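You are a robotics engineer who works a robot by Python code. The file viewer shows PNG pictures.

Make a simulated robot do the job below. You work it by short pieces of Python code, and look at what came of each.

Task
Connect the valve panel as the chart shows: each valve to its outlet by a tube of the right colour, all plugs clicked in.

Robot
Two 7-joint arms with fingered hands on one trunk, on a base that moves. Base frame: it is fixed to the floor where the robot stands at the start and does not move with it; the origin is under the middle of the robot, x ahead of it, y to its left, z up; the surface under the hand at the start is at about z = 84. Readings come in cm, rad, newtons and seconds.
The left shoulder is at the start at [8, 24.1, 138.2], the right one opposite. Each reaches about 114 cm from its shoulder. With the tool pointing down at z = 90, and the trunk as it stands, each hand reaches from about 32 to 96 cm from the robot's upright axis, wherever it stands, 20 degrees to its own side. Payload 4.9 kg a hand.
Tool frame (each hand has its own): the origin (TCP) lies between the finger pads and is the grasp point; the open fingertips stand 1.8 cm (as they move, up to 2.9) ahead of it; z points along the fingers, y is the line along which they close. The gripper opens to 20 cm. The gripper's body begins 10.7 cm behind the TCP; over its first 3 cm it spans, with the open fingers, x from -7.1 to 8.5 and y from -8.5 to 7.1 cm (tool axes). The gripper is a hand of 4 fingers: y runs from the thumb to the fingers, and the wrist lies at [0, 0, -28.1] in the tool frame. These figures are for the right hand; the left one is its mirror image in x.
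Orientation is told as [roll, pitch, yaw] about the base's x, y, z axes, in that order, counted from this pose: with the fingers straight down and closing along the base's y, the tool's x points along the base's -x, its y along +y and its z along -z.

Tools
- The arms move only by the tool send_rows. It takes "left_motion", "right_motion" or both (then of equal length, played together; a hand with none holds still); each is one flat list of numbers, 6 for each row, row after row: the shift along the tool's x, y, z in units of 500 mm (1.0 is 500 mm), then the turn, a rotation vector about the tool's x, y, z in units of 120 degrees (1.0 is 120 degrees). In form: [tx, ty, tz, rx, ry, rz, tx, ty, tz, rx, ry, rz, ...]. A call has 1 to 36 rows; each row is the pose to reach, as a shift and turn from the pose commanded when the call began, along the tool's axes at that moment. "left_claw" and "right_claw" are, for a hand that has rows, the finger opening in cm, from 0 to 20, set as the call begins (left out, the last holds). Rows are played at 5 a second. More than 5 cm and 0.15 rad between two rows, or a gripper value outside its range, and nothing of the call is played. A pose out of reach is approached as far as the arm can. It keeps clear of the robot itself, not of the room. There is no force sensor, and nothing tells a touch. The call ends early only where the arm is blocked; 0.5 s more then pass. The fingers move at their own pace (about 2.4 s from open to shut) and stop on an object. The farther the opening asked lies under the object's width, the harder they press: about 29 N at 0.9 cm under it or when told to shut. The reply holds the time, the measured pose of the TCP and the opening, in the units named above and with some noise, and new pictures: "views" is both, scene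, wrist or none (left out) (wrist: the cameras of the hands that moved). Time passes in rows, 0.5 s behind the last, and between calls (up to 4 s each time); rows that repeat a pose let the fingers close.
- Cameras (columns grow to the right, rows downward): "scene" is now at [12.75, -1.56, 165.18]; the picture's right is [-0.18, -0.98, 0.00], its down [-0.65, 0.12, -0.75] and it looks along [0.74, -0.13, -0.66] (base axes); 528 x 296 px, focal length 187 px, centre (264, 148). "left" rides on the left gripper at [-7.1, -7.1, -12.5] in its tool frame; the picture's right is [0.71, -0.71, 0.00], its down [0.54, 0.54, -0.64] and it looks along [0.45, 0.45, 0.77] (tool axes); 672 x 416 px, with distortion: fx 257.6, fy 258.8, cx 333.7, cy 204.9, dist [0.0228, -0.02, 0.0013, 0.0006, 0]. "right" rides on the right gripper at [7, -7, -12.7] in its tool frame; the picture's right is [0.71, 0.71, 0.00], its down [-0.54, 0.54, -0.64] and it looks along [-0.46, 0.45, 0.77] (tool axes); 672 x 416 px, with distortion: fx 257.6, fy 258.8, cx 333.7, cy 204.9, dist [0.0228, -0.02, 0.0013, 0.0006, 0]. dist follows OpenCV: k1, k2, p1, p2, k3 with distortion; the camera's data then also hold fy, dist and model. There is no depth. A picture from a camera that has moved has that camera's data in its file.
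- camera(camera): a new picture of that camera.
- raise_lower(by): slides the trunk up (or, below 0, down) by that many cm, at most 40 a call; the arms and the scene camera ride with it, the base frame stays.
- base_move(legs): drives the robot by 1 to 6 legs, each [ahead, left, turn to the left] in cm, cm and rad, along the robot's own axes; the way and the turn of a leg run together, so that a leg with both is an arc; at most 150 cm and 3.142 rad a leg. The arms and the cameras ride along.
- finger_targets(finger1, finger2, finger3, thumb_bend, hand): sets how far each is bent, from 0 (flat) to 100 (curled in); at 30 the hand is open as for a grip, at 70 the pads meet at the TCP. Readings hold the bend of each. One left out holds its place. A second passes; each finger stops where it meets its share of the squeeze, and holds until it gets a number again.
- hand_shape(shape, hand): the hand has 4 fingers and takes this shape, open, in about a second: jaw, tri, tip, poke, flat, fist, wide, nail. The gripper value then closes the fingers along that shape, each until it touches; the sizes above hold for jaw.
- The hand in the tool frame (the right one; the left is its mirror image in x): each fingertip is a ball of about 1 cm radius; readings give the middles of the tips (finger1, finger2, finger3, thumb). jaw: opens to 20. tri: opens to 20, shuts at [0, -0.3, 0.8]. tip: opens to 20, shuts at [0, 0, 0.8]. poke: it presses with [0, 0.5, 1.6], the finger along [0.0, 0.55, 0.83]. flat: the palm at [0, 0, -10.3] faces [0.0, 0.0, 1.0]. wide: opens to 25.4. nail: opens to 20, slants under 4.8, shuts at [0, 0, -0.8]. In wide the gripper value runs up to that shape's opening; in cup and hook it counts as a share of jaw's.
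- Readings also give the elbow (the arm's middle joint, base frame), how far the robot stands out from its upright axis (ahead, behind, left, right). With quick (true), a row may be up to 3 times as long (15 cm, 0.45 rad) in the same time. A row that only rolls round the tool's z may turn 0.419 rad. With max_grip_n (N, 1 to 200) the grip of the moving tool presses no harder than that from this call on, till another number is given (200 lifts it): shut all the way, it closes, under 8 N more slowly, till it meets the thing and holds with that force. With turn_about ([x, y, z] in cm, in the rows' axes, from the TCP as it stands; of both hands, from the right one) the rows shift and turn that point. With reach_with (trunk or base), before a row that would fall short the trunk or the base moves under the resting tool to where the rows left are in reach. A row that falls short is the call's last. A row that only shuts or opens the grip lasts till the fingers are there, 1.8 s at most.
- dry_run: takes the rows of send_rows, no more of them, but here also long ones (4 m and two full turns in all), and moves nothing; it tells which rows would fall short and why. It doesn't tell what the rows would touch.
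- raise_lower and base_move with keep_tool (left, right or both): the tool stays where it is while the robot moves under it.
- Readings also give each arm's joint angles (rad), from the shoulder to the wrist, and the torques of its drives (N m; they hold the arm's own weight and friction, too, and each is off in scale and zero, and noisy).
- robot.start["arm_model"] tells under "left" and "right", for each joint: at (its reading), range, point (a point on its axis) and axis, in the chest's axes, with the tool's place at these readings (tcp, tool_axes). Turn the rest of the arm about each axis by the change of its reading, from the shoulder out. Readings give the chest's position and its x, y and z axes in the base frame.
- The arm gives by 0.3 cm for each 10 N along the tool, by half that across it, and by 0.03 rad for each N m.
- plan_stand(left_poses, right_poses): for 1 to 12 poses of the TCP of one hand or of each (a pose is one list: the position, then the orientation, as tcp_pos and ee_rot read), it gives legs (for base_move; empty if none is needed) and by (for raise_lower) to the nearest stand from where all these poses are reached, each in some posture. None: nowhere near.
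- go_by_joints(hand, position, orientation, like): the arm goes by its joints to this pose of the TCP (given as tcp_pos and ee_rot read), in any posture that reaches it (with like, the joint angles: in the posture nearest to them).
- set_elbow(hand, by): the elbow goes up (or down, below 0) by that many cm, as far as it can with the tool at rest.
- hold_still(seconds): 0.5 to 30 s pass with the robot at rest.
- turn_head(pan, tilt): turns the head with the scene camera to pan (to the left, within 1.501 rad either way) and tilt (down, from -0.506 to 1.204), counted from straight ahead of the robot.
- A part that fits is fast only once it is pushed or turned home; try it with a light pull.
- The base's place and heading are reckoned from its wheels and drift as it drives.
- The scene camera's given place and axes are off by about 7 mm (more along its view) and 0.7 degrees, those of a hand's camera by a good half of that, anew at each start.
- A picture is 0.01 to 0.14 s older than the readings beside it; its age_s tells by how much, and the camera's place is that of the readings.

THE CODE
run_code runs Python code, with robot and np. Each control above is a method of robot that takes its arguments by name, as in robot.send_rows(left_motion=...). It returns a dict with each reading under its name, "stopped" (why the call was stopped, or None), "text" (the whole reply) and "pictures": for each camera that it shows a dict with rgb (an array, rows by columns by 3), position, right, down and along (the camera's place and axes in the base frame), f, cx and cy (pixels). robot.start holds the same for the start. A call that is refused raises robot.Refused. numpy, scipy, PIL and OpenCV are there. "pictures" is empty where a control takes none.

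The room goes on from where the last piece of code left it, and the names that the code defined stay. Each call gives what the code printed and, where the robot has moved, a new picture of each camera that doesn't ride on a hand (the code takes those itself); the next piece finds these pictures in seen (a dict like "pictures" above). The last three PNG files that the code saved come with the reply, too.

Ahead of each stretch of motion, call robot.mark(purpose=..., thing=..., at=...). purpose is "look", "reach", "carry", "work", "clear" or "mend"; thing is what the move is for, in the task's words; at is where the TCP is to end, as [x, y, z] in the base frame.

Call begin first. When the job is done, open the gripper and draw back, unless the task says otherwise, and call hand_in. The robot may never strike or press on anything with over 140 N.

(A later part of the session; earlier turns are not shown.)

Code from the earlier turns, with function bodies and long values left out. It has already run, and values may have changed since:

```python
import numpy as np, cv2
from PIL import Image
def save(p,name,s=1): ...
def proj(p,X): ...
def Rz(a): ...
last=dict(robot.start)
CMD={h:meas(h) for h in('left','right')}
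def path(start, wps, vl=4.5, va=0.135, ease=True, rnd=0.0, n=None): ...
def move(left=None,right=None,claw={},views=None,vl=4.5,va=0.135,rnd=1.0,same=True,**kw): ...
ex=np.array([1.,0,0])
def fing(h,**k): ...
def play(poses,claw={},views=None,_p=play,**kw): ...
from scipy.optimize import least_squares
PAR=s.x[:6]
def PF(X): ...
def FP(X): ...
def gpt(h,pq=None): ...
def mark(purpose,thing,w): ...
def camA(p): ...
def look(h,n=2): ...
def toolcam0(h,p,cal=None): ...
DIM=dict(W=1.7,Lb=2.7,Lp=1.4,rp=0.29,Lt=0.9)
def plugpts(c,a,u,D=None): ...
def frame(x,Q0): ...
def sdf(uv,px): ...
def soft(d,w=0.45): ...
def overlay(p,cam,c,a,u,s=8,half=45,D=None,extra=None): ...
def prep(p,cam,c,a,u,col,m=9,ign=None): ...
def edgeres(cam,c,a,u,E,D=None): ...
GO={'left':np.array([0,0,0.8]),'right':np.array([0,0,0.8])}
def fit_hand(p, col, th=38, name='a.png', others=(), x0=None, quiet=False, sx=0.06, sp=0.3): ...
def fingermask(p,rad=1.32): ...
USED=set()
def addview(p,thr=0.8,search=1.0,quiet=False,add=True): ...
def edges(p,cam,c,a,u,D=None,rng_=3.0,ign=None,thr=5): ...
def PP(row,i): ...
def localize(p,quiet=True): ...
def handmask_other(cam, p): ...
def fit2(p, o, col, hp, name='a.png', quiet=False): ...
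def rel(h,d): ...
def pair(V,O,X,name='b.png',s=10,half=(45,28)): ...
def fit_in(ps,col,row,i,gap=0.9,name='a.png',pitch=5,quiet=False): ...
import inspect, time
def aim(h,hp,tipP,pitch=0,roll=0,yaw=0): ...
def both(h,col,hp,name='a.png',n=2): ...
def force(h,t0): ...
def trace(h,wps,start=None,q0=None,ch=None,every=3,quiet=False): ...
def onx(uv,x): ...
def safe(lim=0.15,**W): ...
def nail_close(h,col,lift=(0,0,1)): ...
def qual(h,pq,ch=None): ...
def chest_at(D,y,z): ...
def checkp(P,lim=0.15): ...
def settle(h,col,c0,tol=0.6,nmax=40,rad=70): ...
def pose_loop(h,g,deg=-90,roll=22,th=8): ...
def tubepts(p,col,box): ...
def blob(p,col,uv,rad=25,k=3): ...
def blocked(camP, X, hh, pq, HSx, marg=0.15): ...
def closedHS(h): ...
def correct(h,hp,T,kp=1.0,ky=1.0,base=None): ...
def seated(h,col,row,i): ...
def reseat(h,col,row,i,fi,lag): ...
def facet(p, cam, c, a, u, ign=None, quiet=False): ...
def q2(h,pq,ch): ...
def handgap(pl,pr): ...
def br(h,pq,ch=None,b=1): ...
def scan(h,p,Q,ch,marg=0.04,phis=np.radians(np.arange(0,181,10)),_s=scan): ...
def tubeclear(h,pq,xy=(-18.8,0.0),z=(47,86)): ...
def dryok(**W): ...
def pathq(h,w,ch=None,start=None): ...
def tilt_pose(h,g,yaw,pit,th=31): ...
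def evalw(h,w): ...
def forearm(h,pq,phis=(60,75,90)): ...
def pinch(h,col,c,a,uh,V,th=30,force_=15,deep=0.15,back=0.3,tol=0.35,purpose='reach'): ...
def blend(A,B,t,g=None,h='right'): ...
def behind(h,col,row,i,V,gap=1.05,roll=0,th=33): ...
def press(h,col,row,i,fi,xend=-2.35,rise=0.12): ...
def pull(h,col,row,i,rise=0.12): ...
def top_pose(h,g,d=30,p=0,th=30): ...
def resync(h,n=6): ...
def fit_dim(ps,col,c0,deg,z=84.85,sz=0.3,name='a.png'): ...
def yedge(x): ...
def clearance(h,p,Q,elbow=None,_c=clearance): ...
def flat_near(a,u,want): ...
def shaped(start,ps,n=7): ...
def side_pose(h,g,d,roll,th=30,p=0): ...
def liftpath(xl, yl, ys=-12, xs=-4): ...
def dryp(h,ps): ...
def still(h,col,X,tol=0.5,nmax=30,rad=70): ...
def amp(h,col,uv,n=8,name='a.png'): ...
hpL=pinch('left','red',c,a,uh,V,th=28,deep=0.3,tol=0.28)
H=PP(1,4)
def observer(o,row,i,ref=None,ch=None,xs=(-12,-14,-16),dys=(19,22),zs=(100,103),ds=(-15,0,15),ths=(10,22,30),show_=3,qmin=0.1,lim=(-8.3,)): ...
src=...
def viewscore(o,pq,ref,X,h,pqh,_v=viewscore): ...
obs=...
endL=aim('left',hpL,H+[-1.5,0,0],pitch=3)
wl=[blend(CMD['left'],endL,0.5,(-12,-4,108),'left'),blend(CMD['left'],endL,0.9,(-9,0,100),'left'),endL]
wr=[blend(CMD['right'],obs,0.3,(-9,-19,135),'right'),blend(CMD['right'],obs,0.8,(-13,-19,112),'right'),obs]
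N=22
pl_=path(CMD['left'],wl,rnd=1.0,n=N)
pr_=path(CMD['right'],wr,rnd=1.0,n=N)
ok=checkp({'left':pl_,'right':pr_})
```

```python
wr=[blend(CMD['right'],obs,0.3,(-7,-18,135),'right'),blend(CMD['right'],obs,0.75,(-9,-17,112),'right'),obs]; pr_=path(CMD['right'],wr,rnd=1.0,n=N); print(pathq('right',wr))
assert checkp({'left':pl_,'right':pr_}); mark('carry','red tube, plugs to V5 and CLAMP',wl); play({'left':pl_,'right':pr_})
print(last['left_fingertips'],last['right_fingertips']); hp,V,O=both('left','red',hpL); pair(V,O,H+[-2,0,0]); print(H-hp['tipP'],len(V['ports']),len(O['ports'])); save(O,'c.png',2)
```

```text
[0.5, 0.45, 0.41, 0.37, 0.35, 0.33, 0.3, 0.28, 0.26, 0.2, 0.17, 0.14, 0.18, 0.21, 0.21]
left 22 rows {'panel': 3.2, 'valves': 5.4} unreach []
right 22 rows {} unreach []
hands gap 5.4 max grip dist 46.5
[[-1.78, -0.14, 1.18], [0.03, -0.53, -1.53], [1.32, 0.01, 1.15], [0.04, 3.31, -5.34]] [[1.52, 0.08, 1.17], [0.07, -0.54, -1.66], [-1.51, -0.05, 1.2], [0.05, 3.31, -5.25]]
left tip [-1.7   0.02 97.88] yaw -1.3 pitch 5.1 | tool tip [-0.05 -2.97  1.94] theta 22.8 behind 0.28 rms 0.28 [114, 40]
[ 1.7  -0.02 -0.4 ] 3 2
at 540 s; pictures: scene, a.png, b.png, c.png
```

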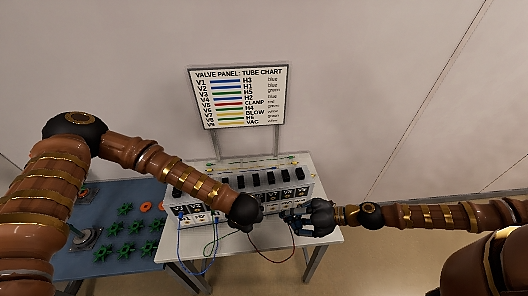

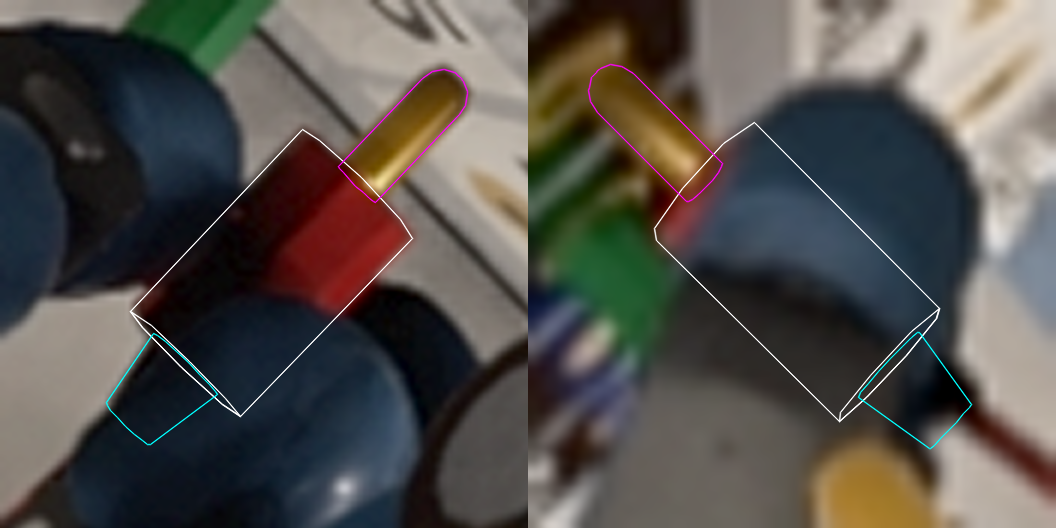

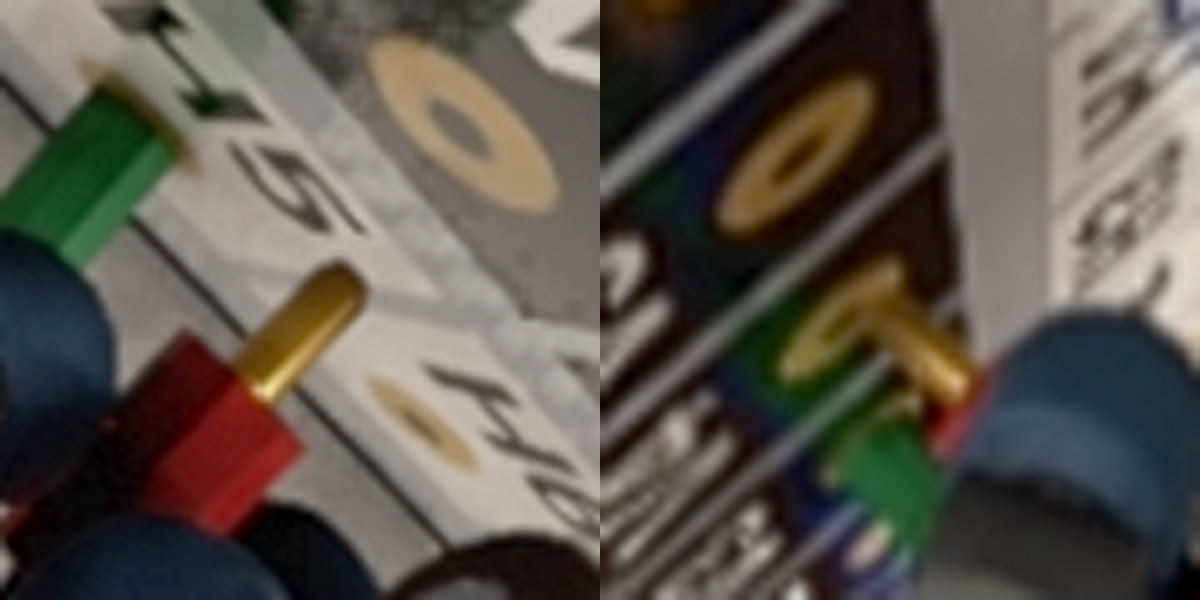

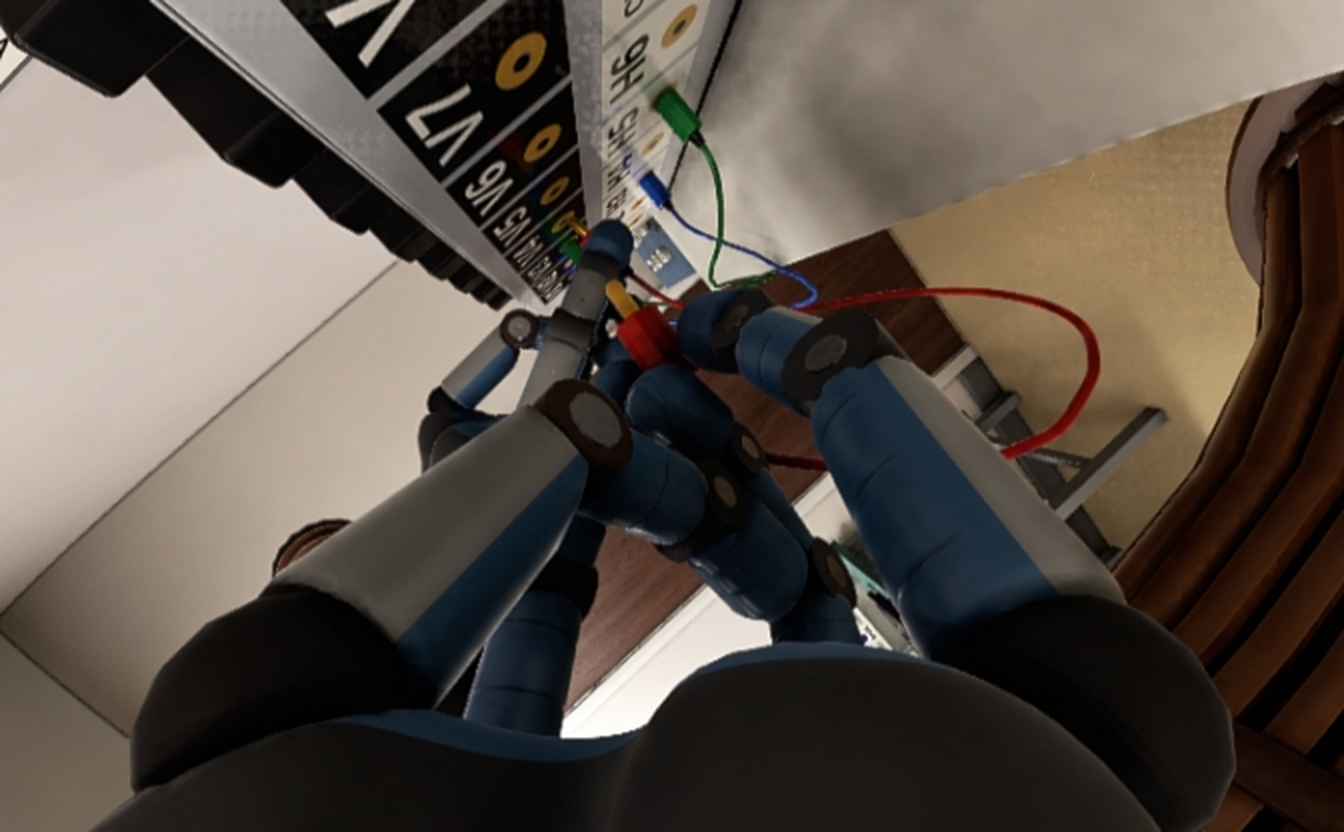

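```python
def go_in(h,col,row,i,hp,V,hp0,depth=0.85):
    H=PP(row,i); oh='right' if h=='left' else 'left'; hm=fit2(V,None,col,hp0,name=None,quiet=True); d=(hm['tipP']-hp['tipP'])[1:]
    assert np.linalg.norm(d)<0.45,'fits differ'
    T=0.8*hp['tipP']+0.2*hm['tipP']; e=H-T; a=hp['aP']; off=np.array([0,a[1],a[2]])*3.0
    w=[rel(h,[max(e[0]-0.6,e[0]*0.3),e[1],e[2]]),rel(h,[e[0]+0.15,e[1],e[2]]),rel(h,np.array([e[0]+0.4,e[1],e[2]])+off*0.85),rel(h,np.array([e[0]+depth,e[1],e[2]])+off)]
    safe(0.1,**{h:w}); mark('work',col+' tube, plug into its port',w); move(**{h:w},vl=0.42,rnd=0.5)
    V=look(h);O=look(oh); fi=fit_in([V,O],col,row,i,gap=0.9,pitch=1); pair(V,O,H+[-1.5,0,0]); print(last[h+'_fingertips'],gpt(h),gpt(h,CMD[h])); return fi,V,O
fi,V,O=go_in('left','red',1,4,hp,V,hpL)
```

```text
left tip [-1.7   0.03 97.91] yaw -1.3 pitch 5.2 | tool tip [-0.06 -2.98  1.9 ] theta 22.7 behind 0.28 rms 0.23 [114]
left 1 rows {'panel': 0.6, 'valves': 2.8} unreach [] end [ 30 120]
hands gap 6.6 max grip dist 18.0
gap 1.08 yaw 0.0 pitch 10.1 rear [-3.52  0.   96.84] grip pt [-2.53 -0.19 97.21] rms 0.23 [25, 3] shift [-0.05 -0.04 -0.08]
[[-1.7, 0.11, 1.24], [0.03, -0.53, -1.53], [1.27, 0.18, 1.13], [0.04, 3.31, -5.34]] [-2.3  -0.14 97.24] [-2.13 -0.29 97.15]
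at 542 s; pictures: scene, a.png, b.png
```

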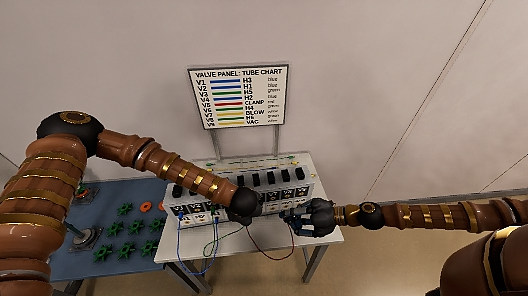

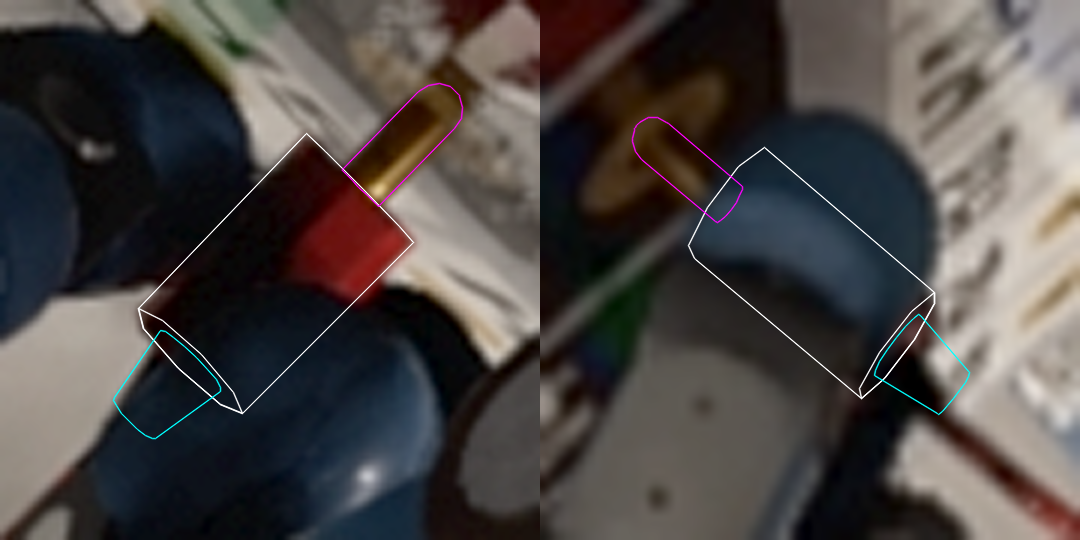

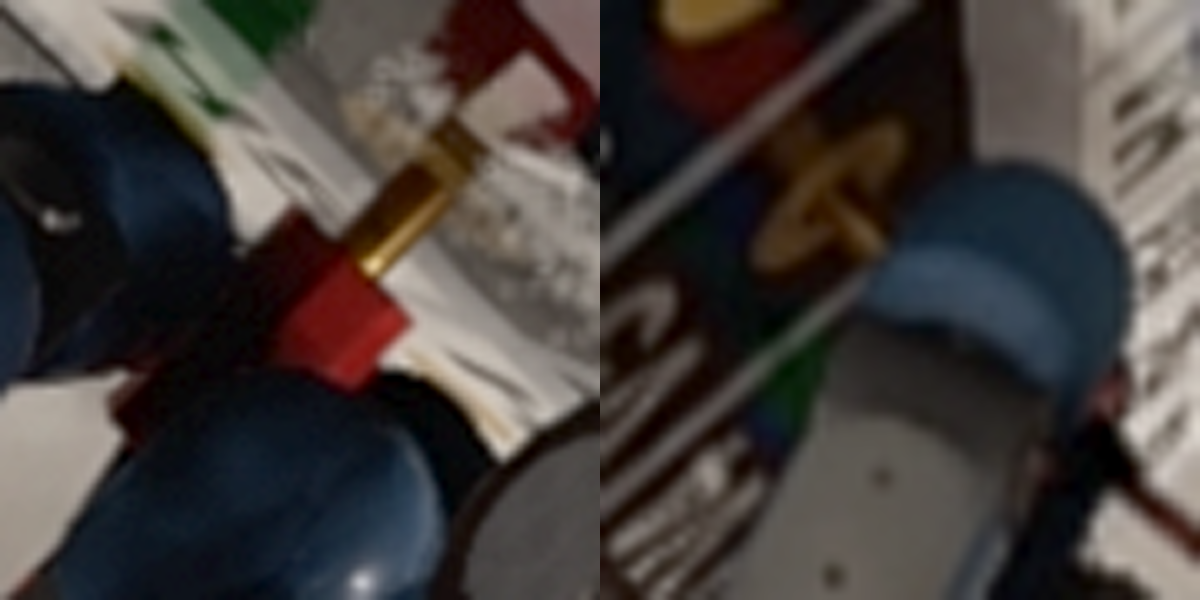

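```python
src=inspect.getsource(behind).replace("H+[-(gap+2.5+0.95),0,-0.25]","H+[-(gap+2.5+0.92),0,dz]").replace("roll=0,th=33)","roll=0,th=33,dz=-0.55)"); exec(src)
fi,V,O=behind('left','red',1,4,V,gap=1.05,dz=-0.7)
import shutil; shutil.copy('b.png','c.png')
if 0.6<fi['gap']<1.25 and abs(fi['a'][2])<0.22: fi,V,O=press('left','red',1,4,fi)
```

```text
left 1 rows {'panel': 3.3, 'valves': 5.6} unreach [] end [ 30 120]
hands gap 5.4 max grip dist 17.3
left [61.0, 81.0, 62.0, 100.0] [[-2.89, 0.02, 1.36], [0.05, -0.57, -1.56], [2.67, -0.04, 1.27], [0.04, 3.31, -5.34]] 6.43
gap 1.04 yaw 0.6 pitch 6.4 rear [-3.51 -0.03 97.06] grip pt [-4.53  0.11 96.84] rms 0.17 [84, 30] shift [ 0.01 -0.01  0.  ]
left [70.0, 81.0, 70.0, 100.0] [[-1.08, 0.0, 0.87], [-0.08, -0.45, -1.47], [0.96, -0.07, 0.8], [0.04, 3.31, -5.34]] 5.53
left off by [-0.44  0.67  0.04] [ 0.01  0.01 -0.  ]
force [22.3 -2.7 -8.5] [-0.97, 0.07, 0.71] [0.9, 0.08, 0.72]
gap 0.04 yaw -0.3 pitch -1.4 rear [-2.54  0.02 97.55] grip pt [-3.39 -0.37 96.73] rms 0.50 [71, 28] shift [-0.23 -0.34 -0.82]
at 549 s; pictures: scene, c.png, a.png, b.png
```

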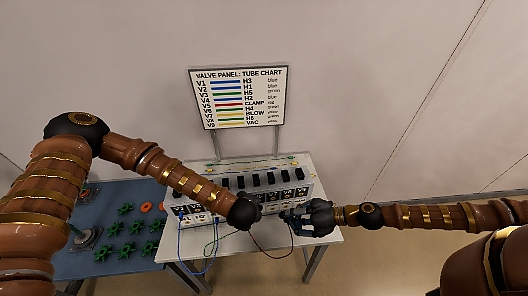

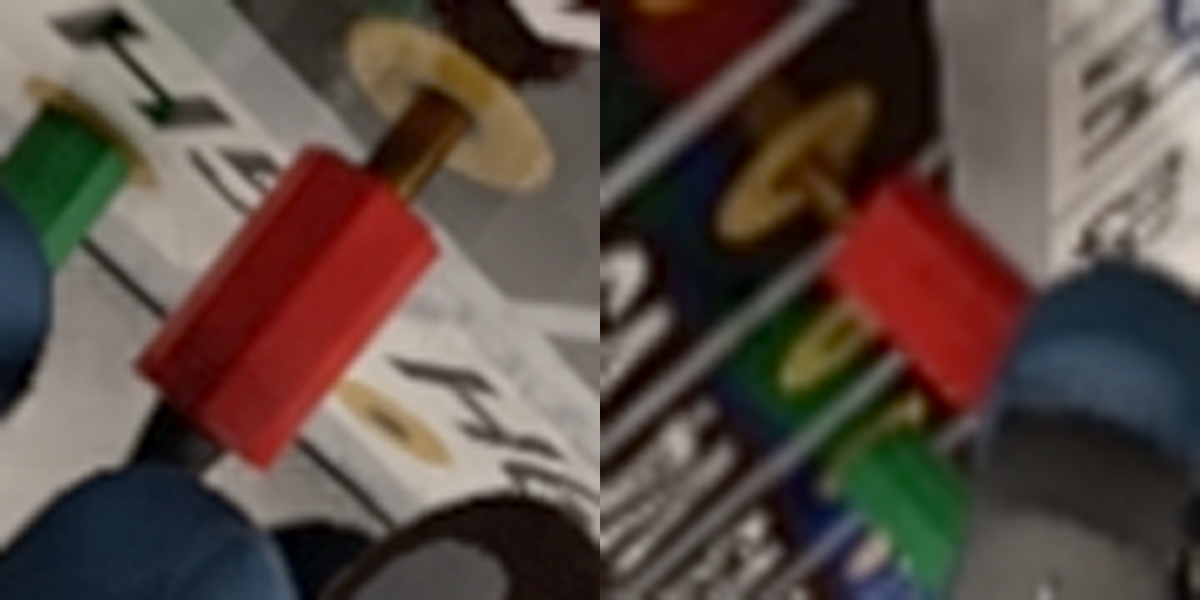

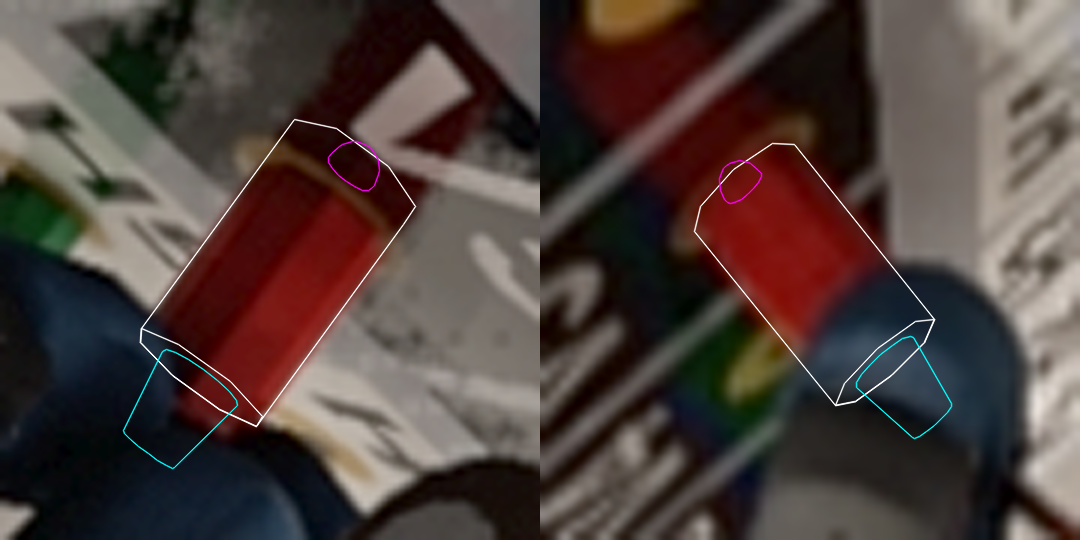

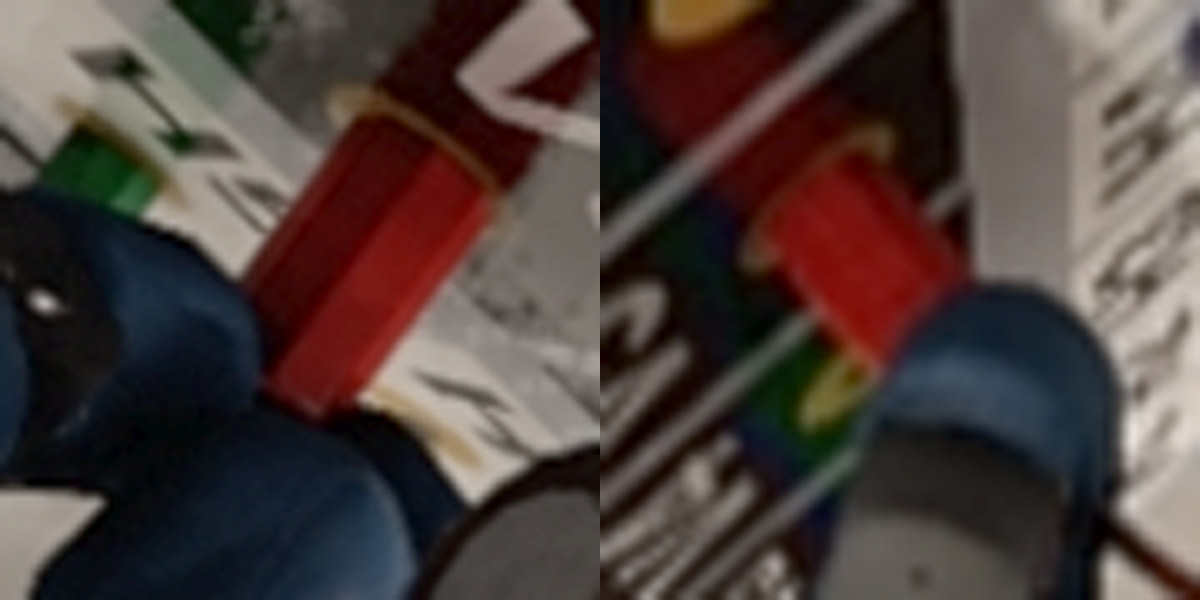

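```python
src=open if False else None
def fit_in(ps,col,row,i,gap=0.9,name='a.png',pitch=5,quiet=False):
    for p in ps:
        if 'ports' not in p:
            addview(p,quiet=True,add=False)
            if len(p['ports'])<2: addview(p,thr=0.7,quiet=True,add=False)
    cams=[localize(p) for p in ps]; H=FP(PP(row,i)); Q0=Rz(PAR[2]); hold=ps[0]; hold['tool2']=hold['tool']; igs=[fingermask(ps[0],1.3)]
    for p,c in zip(ps[1:],cams[1:]):
        m1=handmask_other(c,hold); m2=fingermask(p,1.3); igs.append(lambda px,m1=m1,m2=m2:m1(px)|m2(px))
    def geo(x):
        a,u=frame(x,Q0); return H-a*(x[0]+DIM['Lb']/2)+Q0@[0,x[1],x[2]],a,u,dict(DIM,Lp=max(x[0],0.02)+DIM['rp'])
    def cs(x): return [dict(c,position=c['position']+x[6+3*k:9+3*k]) for k,c in enumerate(cams)]
    sg=[0.04 if len(p['ports'])>=2 else 0.12 for p in ps]
    pr=lambda x:np.r_[min(x[0]+0.02,0)/0.01,(x[0]-gap)/0.8,x[1:3]/0.04,x[3]/0.1,(x[4]-np.radians(pitch))/0.12,(x[5]-sp0)/0.4,x[6:]/np.repeat(sg,3)]
    xs=[.1,.1,.1,.05,.05,.1]+[.1]*3*len(ps); best=None; A=Q0@ex; U=np.array([0,0,1.])
    def mirror(c,px): return (sdf(proj(c,plugpts(H+A*2.2,A,U,dict(DIM,W=2.2,Lb=4.4))[0]),px)<0)&(sdf(proj(c,plugpts(H-A*2.0,A,U,dict(DIM,W=1.5,Lb=4.0))[0]),px)>0)
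    def bres(c,g,d):
        px,mb,mp,dark=d; b,pn,bt=[proj(c,z) for z in plugpts(*g)]; w=1-soft(sdf(bt,px)-1.5); w=w*(1-soft(sdf(pn,px)-1)) if col=='yellow' else w
        return (soft(sdf(b,px))-mb)*w
    for sp0 in(0,np.pi/8):
        x=np.r_[gap,0,0,0,np.radians(pitch),sp0,np.zeros(3*len(ps))]
        dats=[prep(p,c,*geo(x)[:3],col,m=8,ign=lambda px,ig=ig,c=c:ig(px)|mirror(c,px)) for p,c,ig in zip(ps,cams,igs)]
        x=least_squares(lambda x:np.concatenate([bres(c,geo(x),d) for c,d in zip(cs(x),dats)]+[pr(x)*4]),x,x_scale=xs,max_nfev=12).x
        for rg in(2.25,1.5):
            Es=[edges(p,c,*geo(x),rg,ign=ig) for p,c,ig in zip(ps,cs(x),igs)]; Es=[E[E[:,0]==0] for E in Es]
            s=least_squares(lambda x:np.concatenate([edgeres(c,*geo(x)[:3],E,geo(x)[3])/0.7 for c,E in zip(cs(x),Es) if len(E)]+[pr(x)]),x,x_scale=xs,loss='soft_l1',max_nfev=20); x=s.x
        if best is None or s.cost/len(s.fun)<best.cost/len(best.fun): best=s
    x=best.x; c,a,u,D=geo(x)
    if name: Image.fromarray(np.hstack([overlay(p,cm,c,a,u,D=D,s=6 if k==0 else 10,half=45 if k==0 else 27) for k,(p,cm) in enumerate(zip(ps,cs(x)))])).save(name)
    cam=cs(x)[0]; ct=toolcam0(hold['h'],hold); Q=camA(cam)@camA(ct).T; t=cam['position']-Q@ct['position']
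    out=dict(gap=x[0],c=PF(c),a=a@Q0,rear=PF(c-a*DIM['Lb']/2),tool=(t,Q),gp=PF(t+Q@GO[hold['h']]),rms=0.7*np.sqrt(np.mean(best.fun**2)))
    if not quiet: print('gap %.2f yaw %.1f pitch %.1f'%(x[0],np.degrees(x[3]),np.degrees(x[4])),'rear',out['rear'],'grip pt',out['gp'],'rms %.2f'%out['rms'],[len(E) for E in Es],'shift',x[6:9]@Q0)
    return out
fit_in([V,O],'red',1,4,gap=0.2,pitch=0,name=None)
fi,V,O=pull('left','red',1,4)
hpR=fit_hand(O,'red',32,name='c.png',sp=0.08); REF={'left':V,'right':O}
obs=observer('left',0,6,xs=(-11,-14),dys=(16,19,22),zs=(101,104),ds=(-10,0,10),ths=(10,20,30),rolls=(0,25,50),qmin=0.14,show_=4)
```

```text
gap 0.05 yaw 0.1 pitch -0.2 rear [-2.55 -0.   97.51] grip pt [-3.17 -0.07 97.44] rms 0.26 [66, 26] shift [-0.01 -0.04 -0.11]
gap 0.05 yaw 0.5 pitch -0.9 rear [-2.55 -0.02 97.59] grip pt [-3.94  0.01 97.43] rms 0.29 [70, 32] shift [-0.02 -0.   -0.02]
tips [-0.97, -0.57, 0.7] [0.95, -0.63, 0.68]
right c [ 0.21 -0.79  0.96] tip [ 0.28 -3.07  2.42] theta 32.7 yaw -1.6 spin 3 pinch behind/above 0.57 -0.63 rms 0.54 n 113 sd [0.1  0.07 0.21] [0.9 1.5]
((-14, 3.2, 101), 0, (0, 10), 1.16, 35, 62, 3.4, -10.1, [502.0, 139.0]) 0.16
((-14, 3.2, 101), 10, (0, 10), 1.2, 35, 61, 3.9, -9.0, [514.0, 106.0]) 0.15
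((-14, 3.2, 101), -10, (0, 10), 1.11, 36, 62, 3.1, -11.2, [486.0, 168.0]) 0.18
((-14, 3.2, 104), 0, (0, 10), 1.21, 38, 59, 3.7, -10.1, [485.0, 131.0]) 0.14
at 550 s; pictures: scene, a.png, b.png, c.png
```

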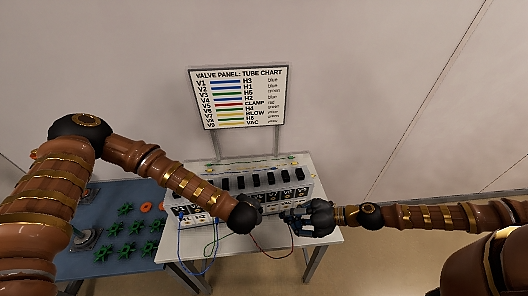

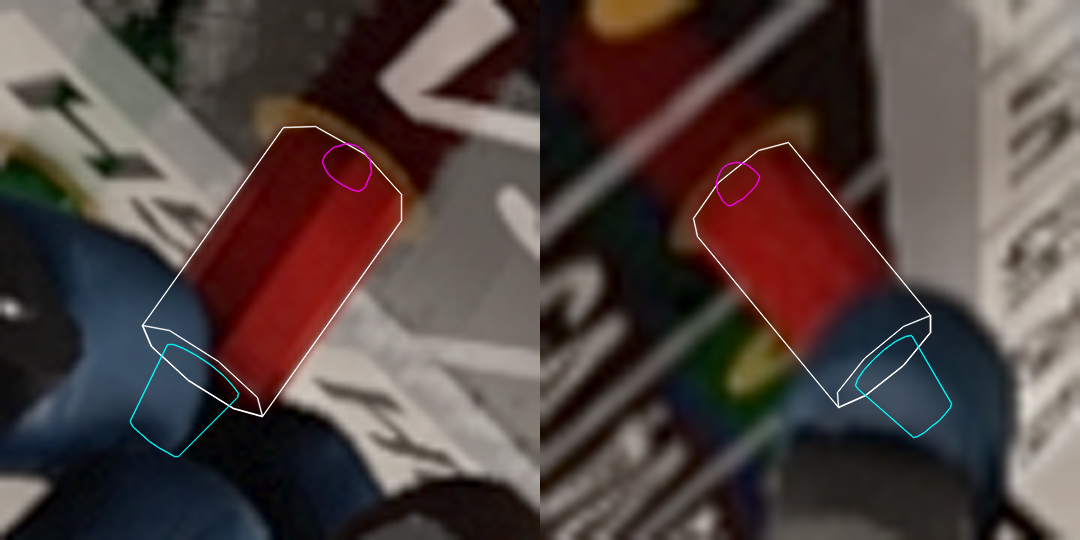

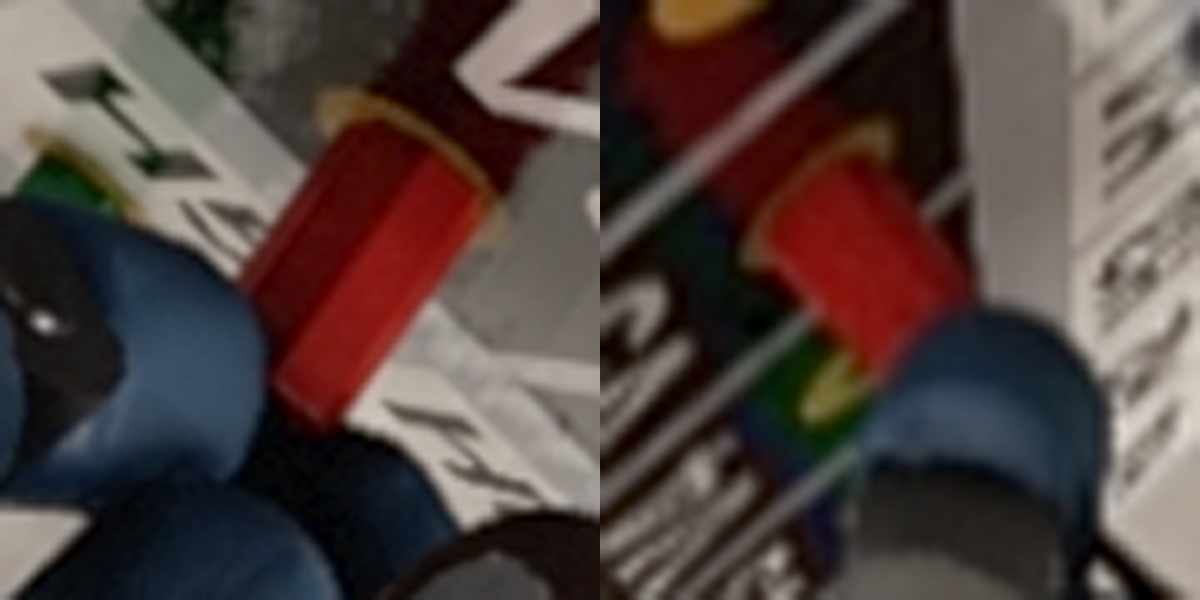

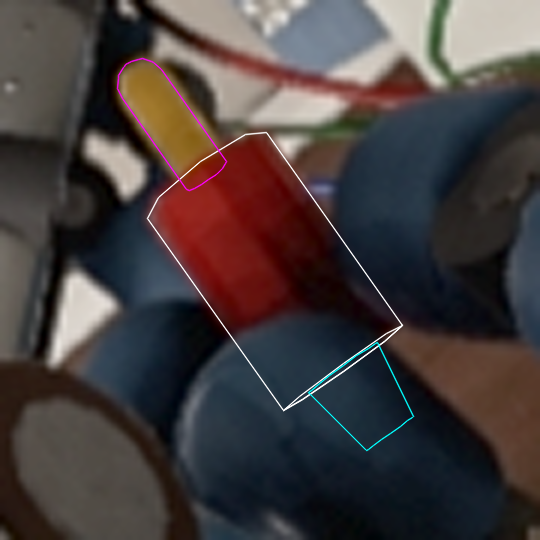

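```python
def hp_make(c,th):
    t=np.radians(th); a=np.array([0,-np.cos(t),np.sin(t)]); return dict(c=np.array(c,float),a=a,u=np.array([0,-np.sin(t),-np.cos(t)]),tip=np.array(c)+2.7*a)
hpR=hp_make([0,-0.62,1.45],33); H=PP(0,6)
obs=side_pose('left',(-14,4,101.5),0,0,10); endR=aim('right',hpR,H+[-1.7,0,0])
wl=[rel('left',[-1.5,0,4]),obs]; wr=[blend(CMD['right'],endR,0.7,(-11,-15,94),'right'),endR]
pl_=path(CMD['left'],wl,2.5,0.1,rnd=1.0); pr_=[CMD['right']]*2+path(CMD['right'],wr,2.5,0.12,rnd=1.0)
assert checkp({'left':pl_,'right':pr_}) and dryp('left',pl_) and dryp('right',pr_)
mark('clear','red tube, plug in V5',wl); fing('left',finger1=62.5,finger3=62.5); mark('carry','red tube, plug to CLAMP',wr); play({'left':pl_,'right':pr_})
hp,V,O=both('right','red',hpR); pair(V,O,H+[-2,0,0]); print(H-hp['tipP'],len(V['ports']),len(O['ports']))
```

```text
left 13 rows {'panel': 3.1, 'valves': 5.4} unreach []
right 13 rows {'panel': 4.3, 'table': 4.1} unreach []
hands gap 4.0 max grip dist 22.5
left [63.0, 81.0, 62.0, 100.0] [[-2.94, -0.04, 0.78], [-0.03, -0.45, -1.53], [2.9, -0.01, 0.76], [0.04, 3.31, -5.34]] 6.03
left off by [0.1  0.32 0.24] [-0.01 -0.   -0.  ]
right tip [ -1.77 -12.87  88.9 ] yaw -1.2 pitch 1.9 | tool tip [ 0.14 -2.94  2.86] theta 31.5 behind 0.67 rms 0.39 [104, 65]
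[1.77 0.1  0.13] 6 3
at 555 s; pictures: scene, a.png, b.png
```

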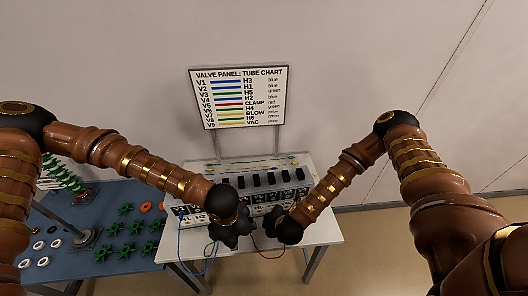

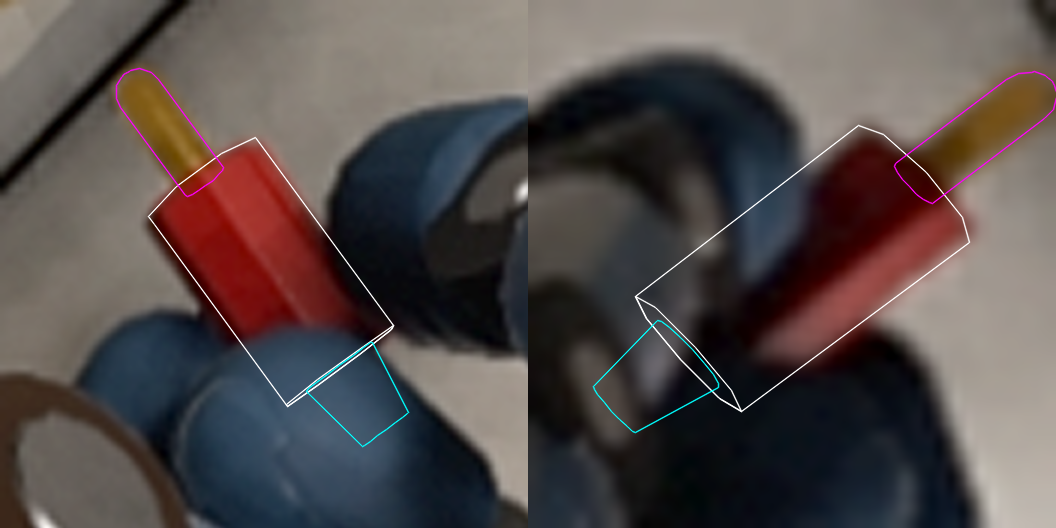

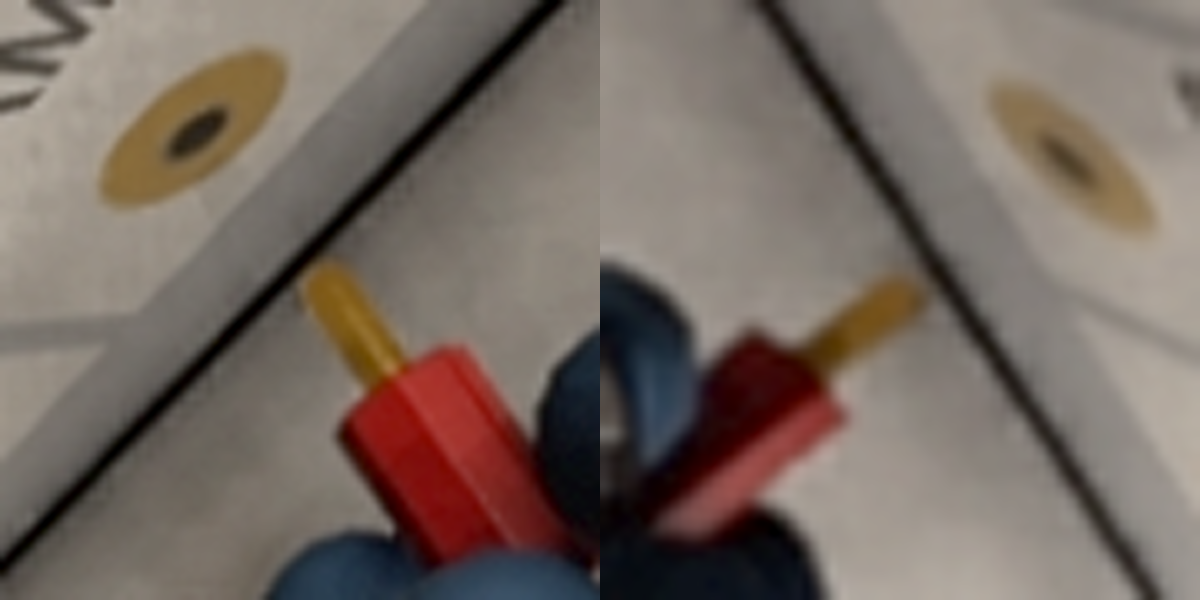

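```python
src=inspect.getsource(go_in).replace("+off)]","+off+[0,0,0.12])]").replace("depth=0.85","depth=0.75"); exec(src)
fi,V,O=go_in('right','red',0,6,hp,V,hp); shutil.copy('b.png','c.png'); print(fi['gap'])
```

```text
right tip [ -1.71 -12.82  88.78] yaw -2.0 pitch 4.2 | tool tip [ 0.09 -2.92  2.99] theta 29.2 behind 0.72 rms 0.37 [104]
right 1 rows {'panel': 1.8, 'valves': 4.7, 'table': 4.5} unreach [] end [ 30 120]
hands gap 4.3 max grip dist 23.3
gap 0.99 yaw -0.9 pitch -1.0 rear [ -3.49 -12.73  89.07] grip pt [ -2.8  -12.66  89.49] rms 0.38 [29, 20] shift [-0.    0.01  0.02]
[[1.51, 0.21, 1.06], [0.07, -0.54, -1.66], [-1.52, -0.09, 1.06], [0.05, 3.31, -5.25]] [ -2.6  -12.56  89.51] [ -2.77 -12.75  89.6 ]
0.9915113304906386
at 557 s; pictures: scene, a.png, b.png, c.png
```

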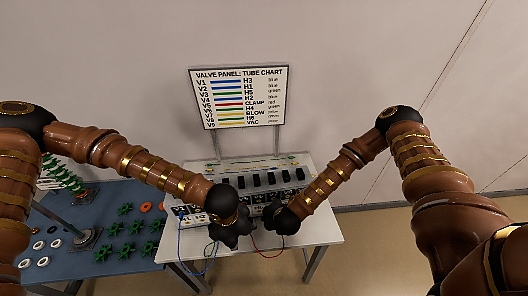

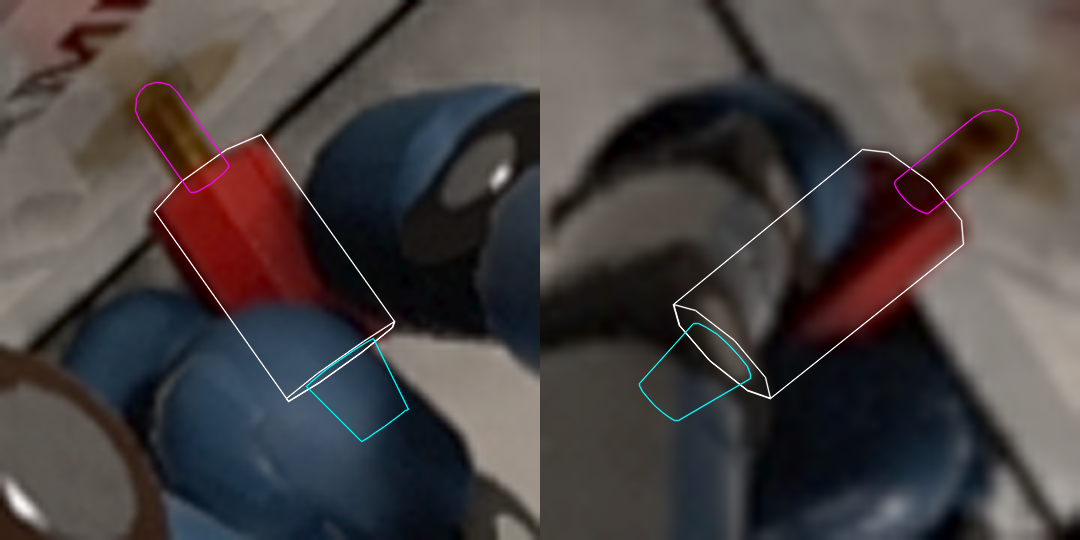

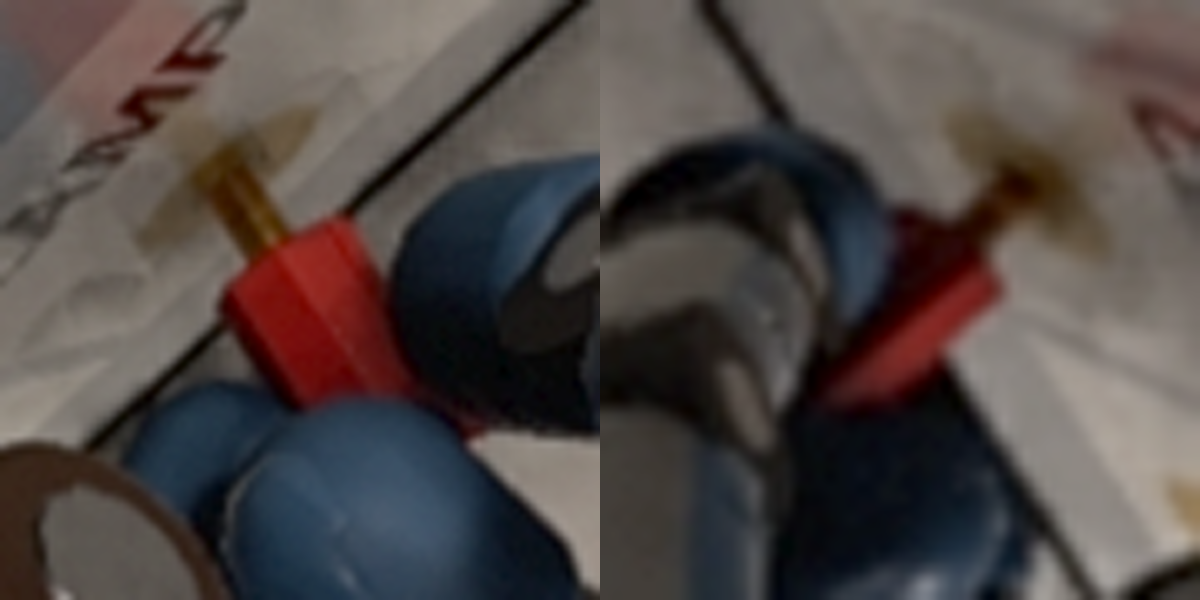

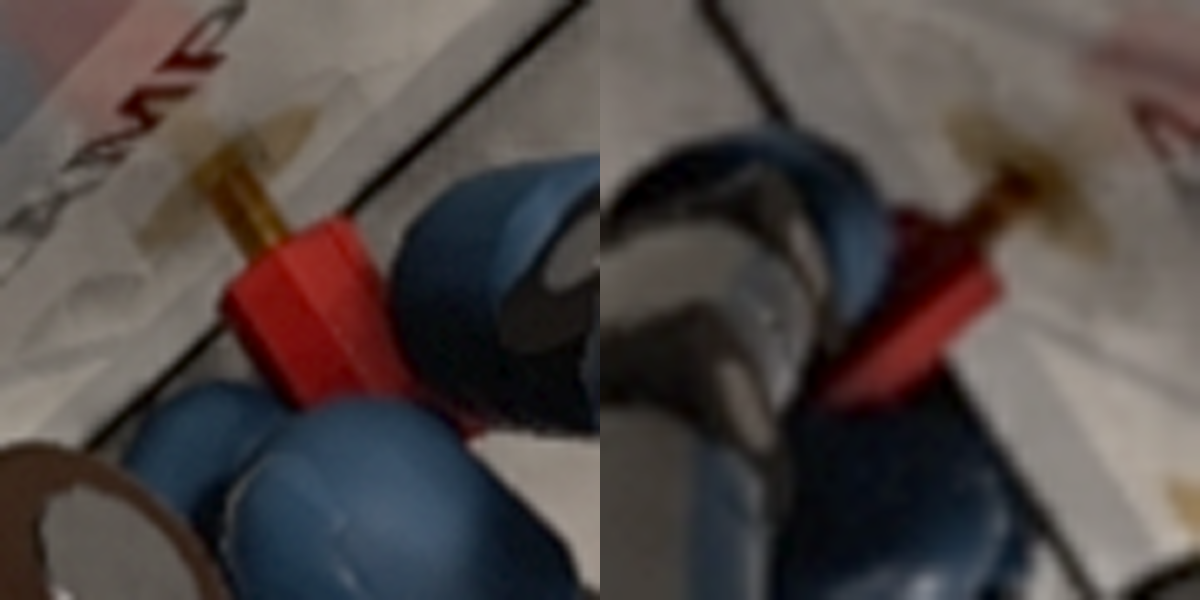

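```python
def finish(h,col,row,i,V,gap=1.0,dz=-0.4,roll=0):
    fi,V,O=behind(h,col,row,i,V,gap=gap,dz=dz,roll=roll); shutil.copy('b.png','c.png')
    assert 0.3<fi['gap']<1.25 and abs(fi['a'][2])<0.22 and fi['rms']<0.45,'plug not standing in the port'
    fi,V,O=press(h,col,row,i,fi)
    if fi['gap']<0.16: fi,V,O=pull(h,col,row,i)
    return fi,V,O
fi,V,O=finish('right','red',0,6,V); print(USED)
```

```text
right 1 rows {'panel': 3.3, 'table': 3.4} unreach [] end [ 30 120]
hands gap 4.5 max grip dist 23.2
right [65.0, 81.0, 65.0, 100.0] [[2.14, -0.09, 0.87], [0.03, -0.58, -1.59], [-2.37, -0.09, 0.77], [0.05, 3.31, -5.25]] 5.78
gap 1.07 yaw 0.8 pitch 3.9 rear [ -3.56 -12.85  88.77] grip pt [ -4.35 -12.73  88.48] rms 0.19 [76, 46] shift [-0.    0.03  0.01]
right [70.0, 80.0, 70.0, 100.0] [[0.97, -0.02, 0.73], [0.01, -0.47, -1.54], [-1.15, -0.02, 0.79], [0.05, 3.31, -5.25]] 5.5
right off by [-0.35  0.56 -0.12] [ 0.01 -0.    0.  ]
force [15.2  0.7  1.1] [1.02, 0.19, 0.66] [-1.08, 0.21, 0.85]
gap -0.02 yaw 0.5 pitch -1.3 rear [ -2.48 -12.8   89.08] grip pt [ -3.13 -12.77  89.14] rms 0.24 [60, 43] shift [-0.03  0.01 -0.  ]
gap -0.01 yaw 0.9 pitch -4.1 rear [ -2.48 -12.83  89.21] grip pt [ -3.85 -12.82  88.9 ] rms 0.28 [70, 43] shift [-0.01 -0.    0.  ]
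tips [0.94, -0.47, 0.71] [-1.15, -0.59, 0.71]
{(1, 2), (0, 4), (1, 4), (0, 6), (0, 2), (1, 0)}
at 565 s; pictures: scene, c.png, a.png, b.png
```

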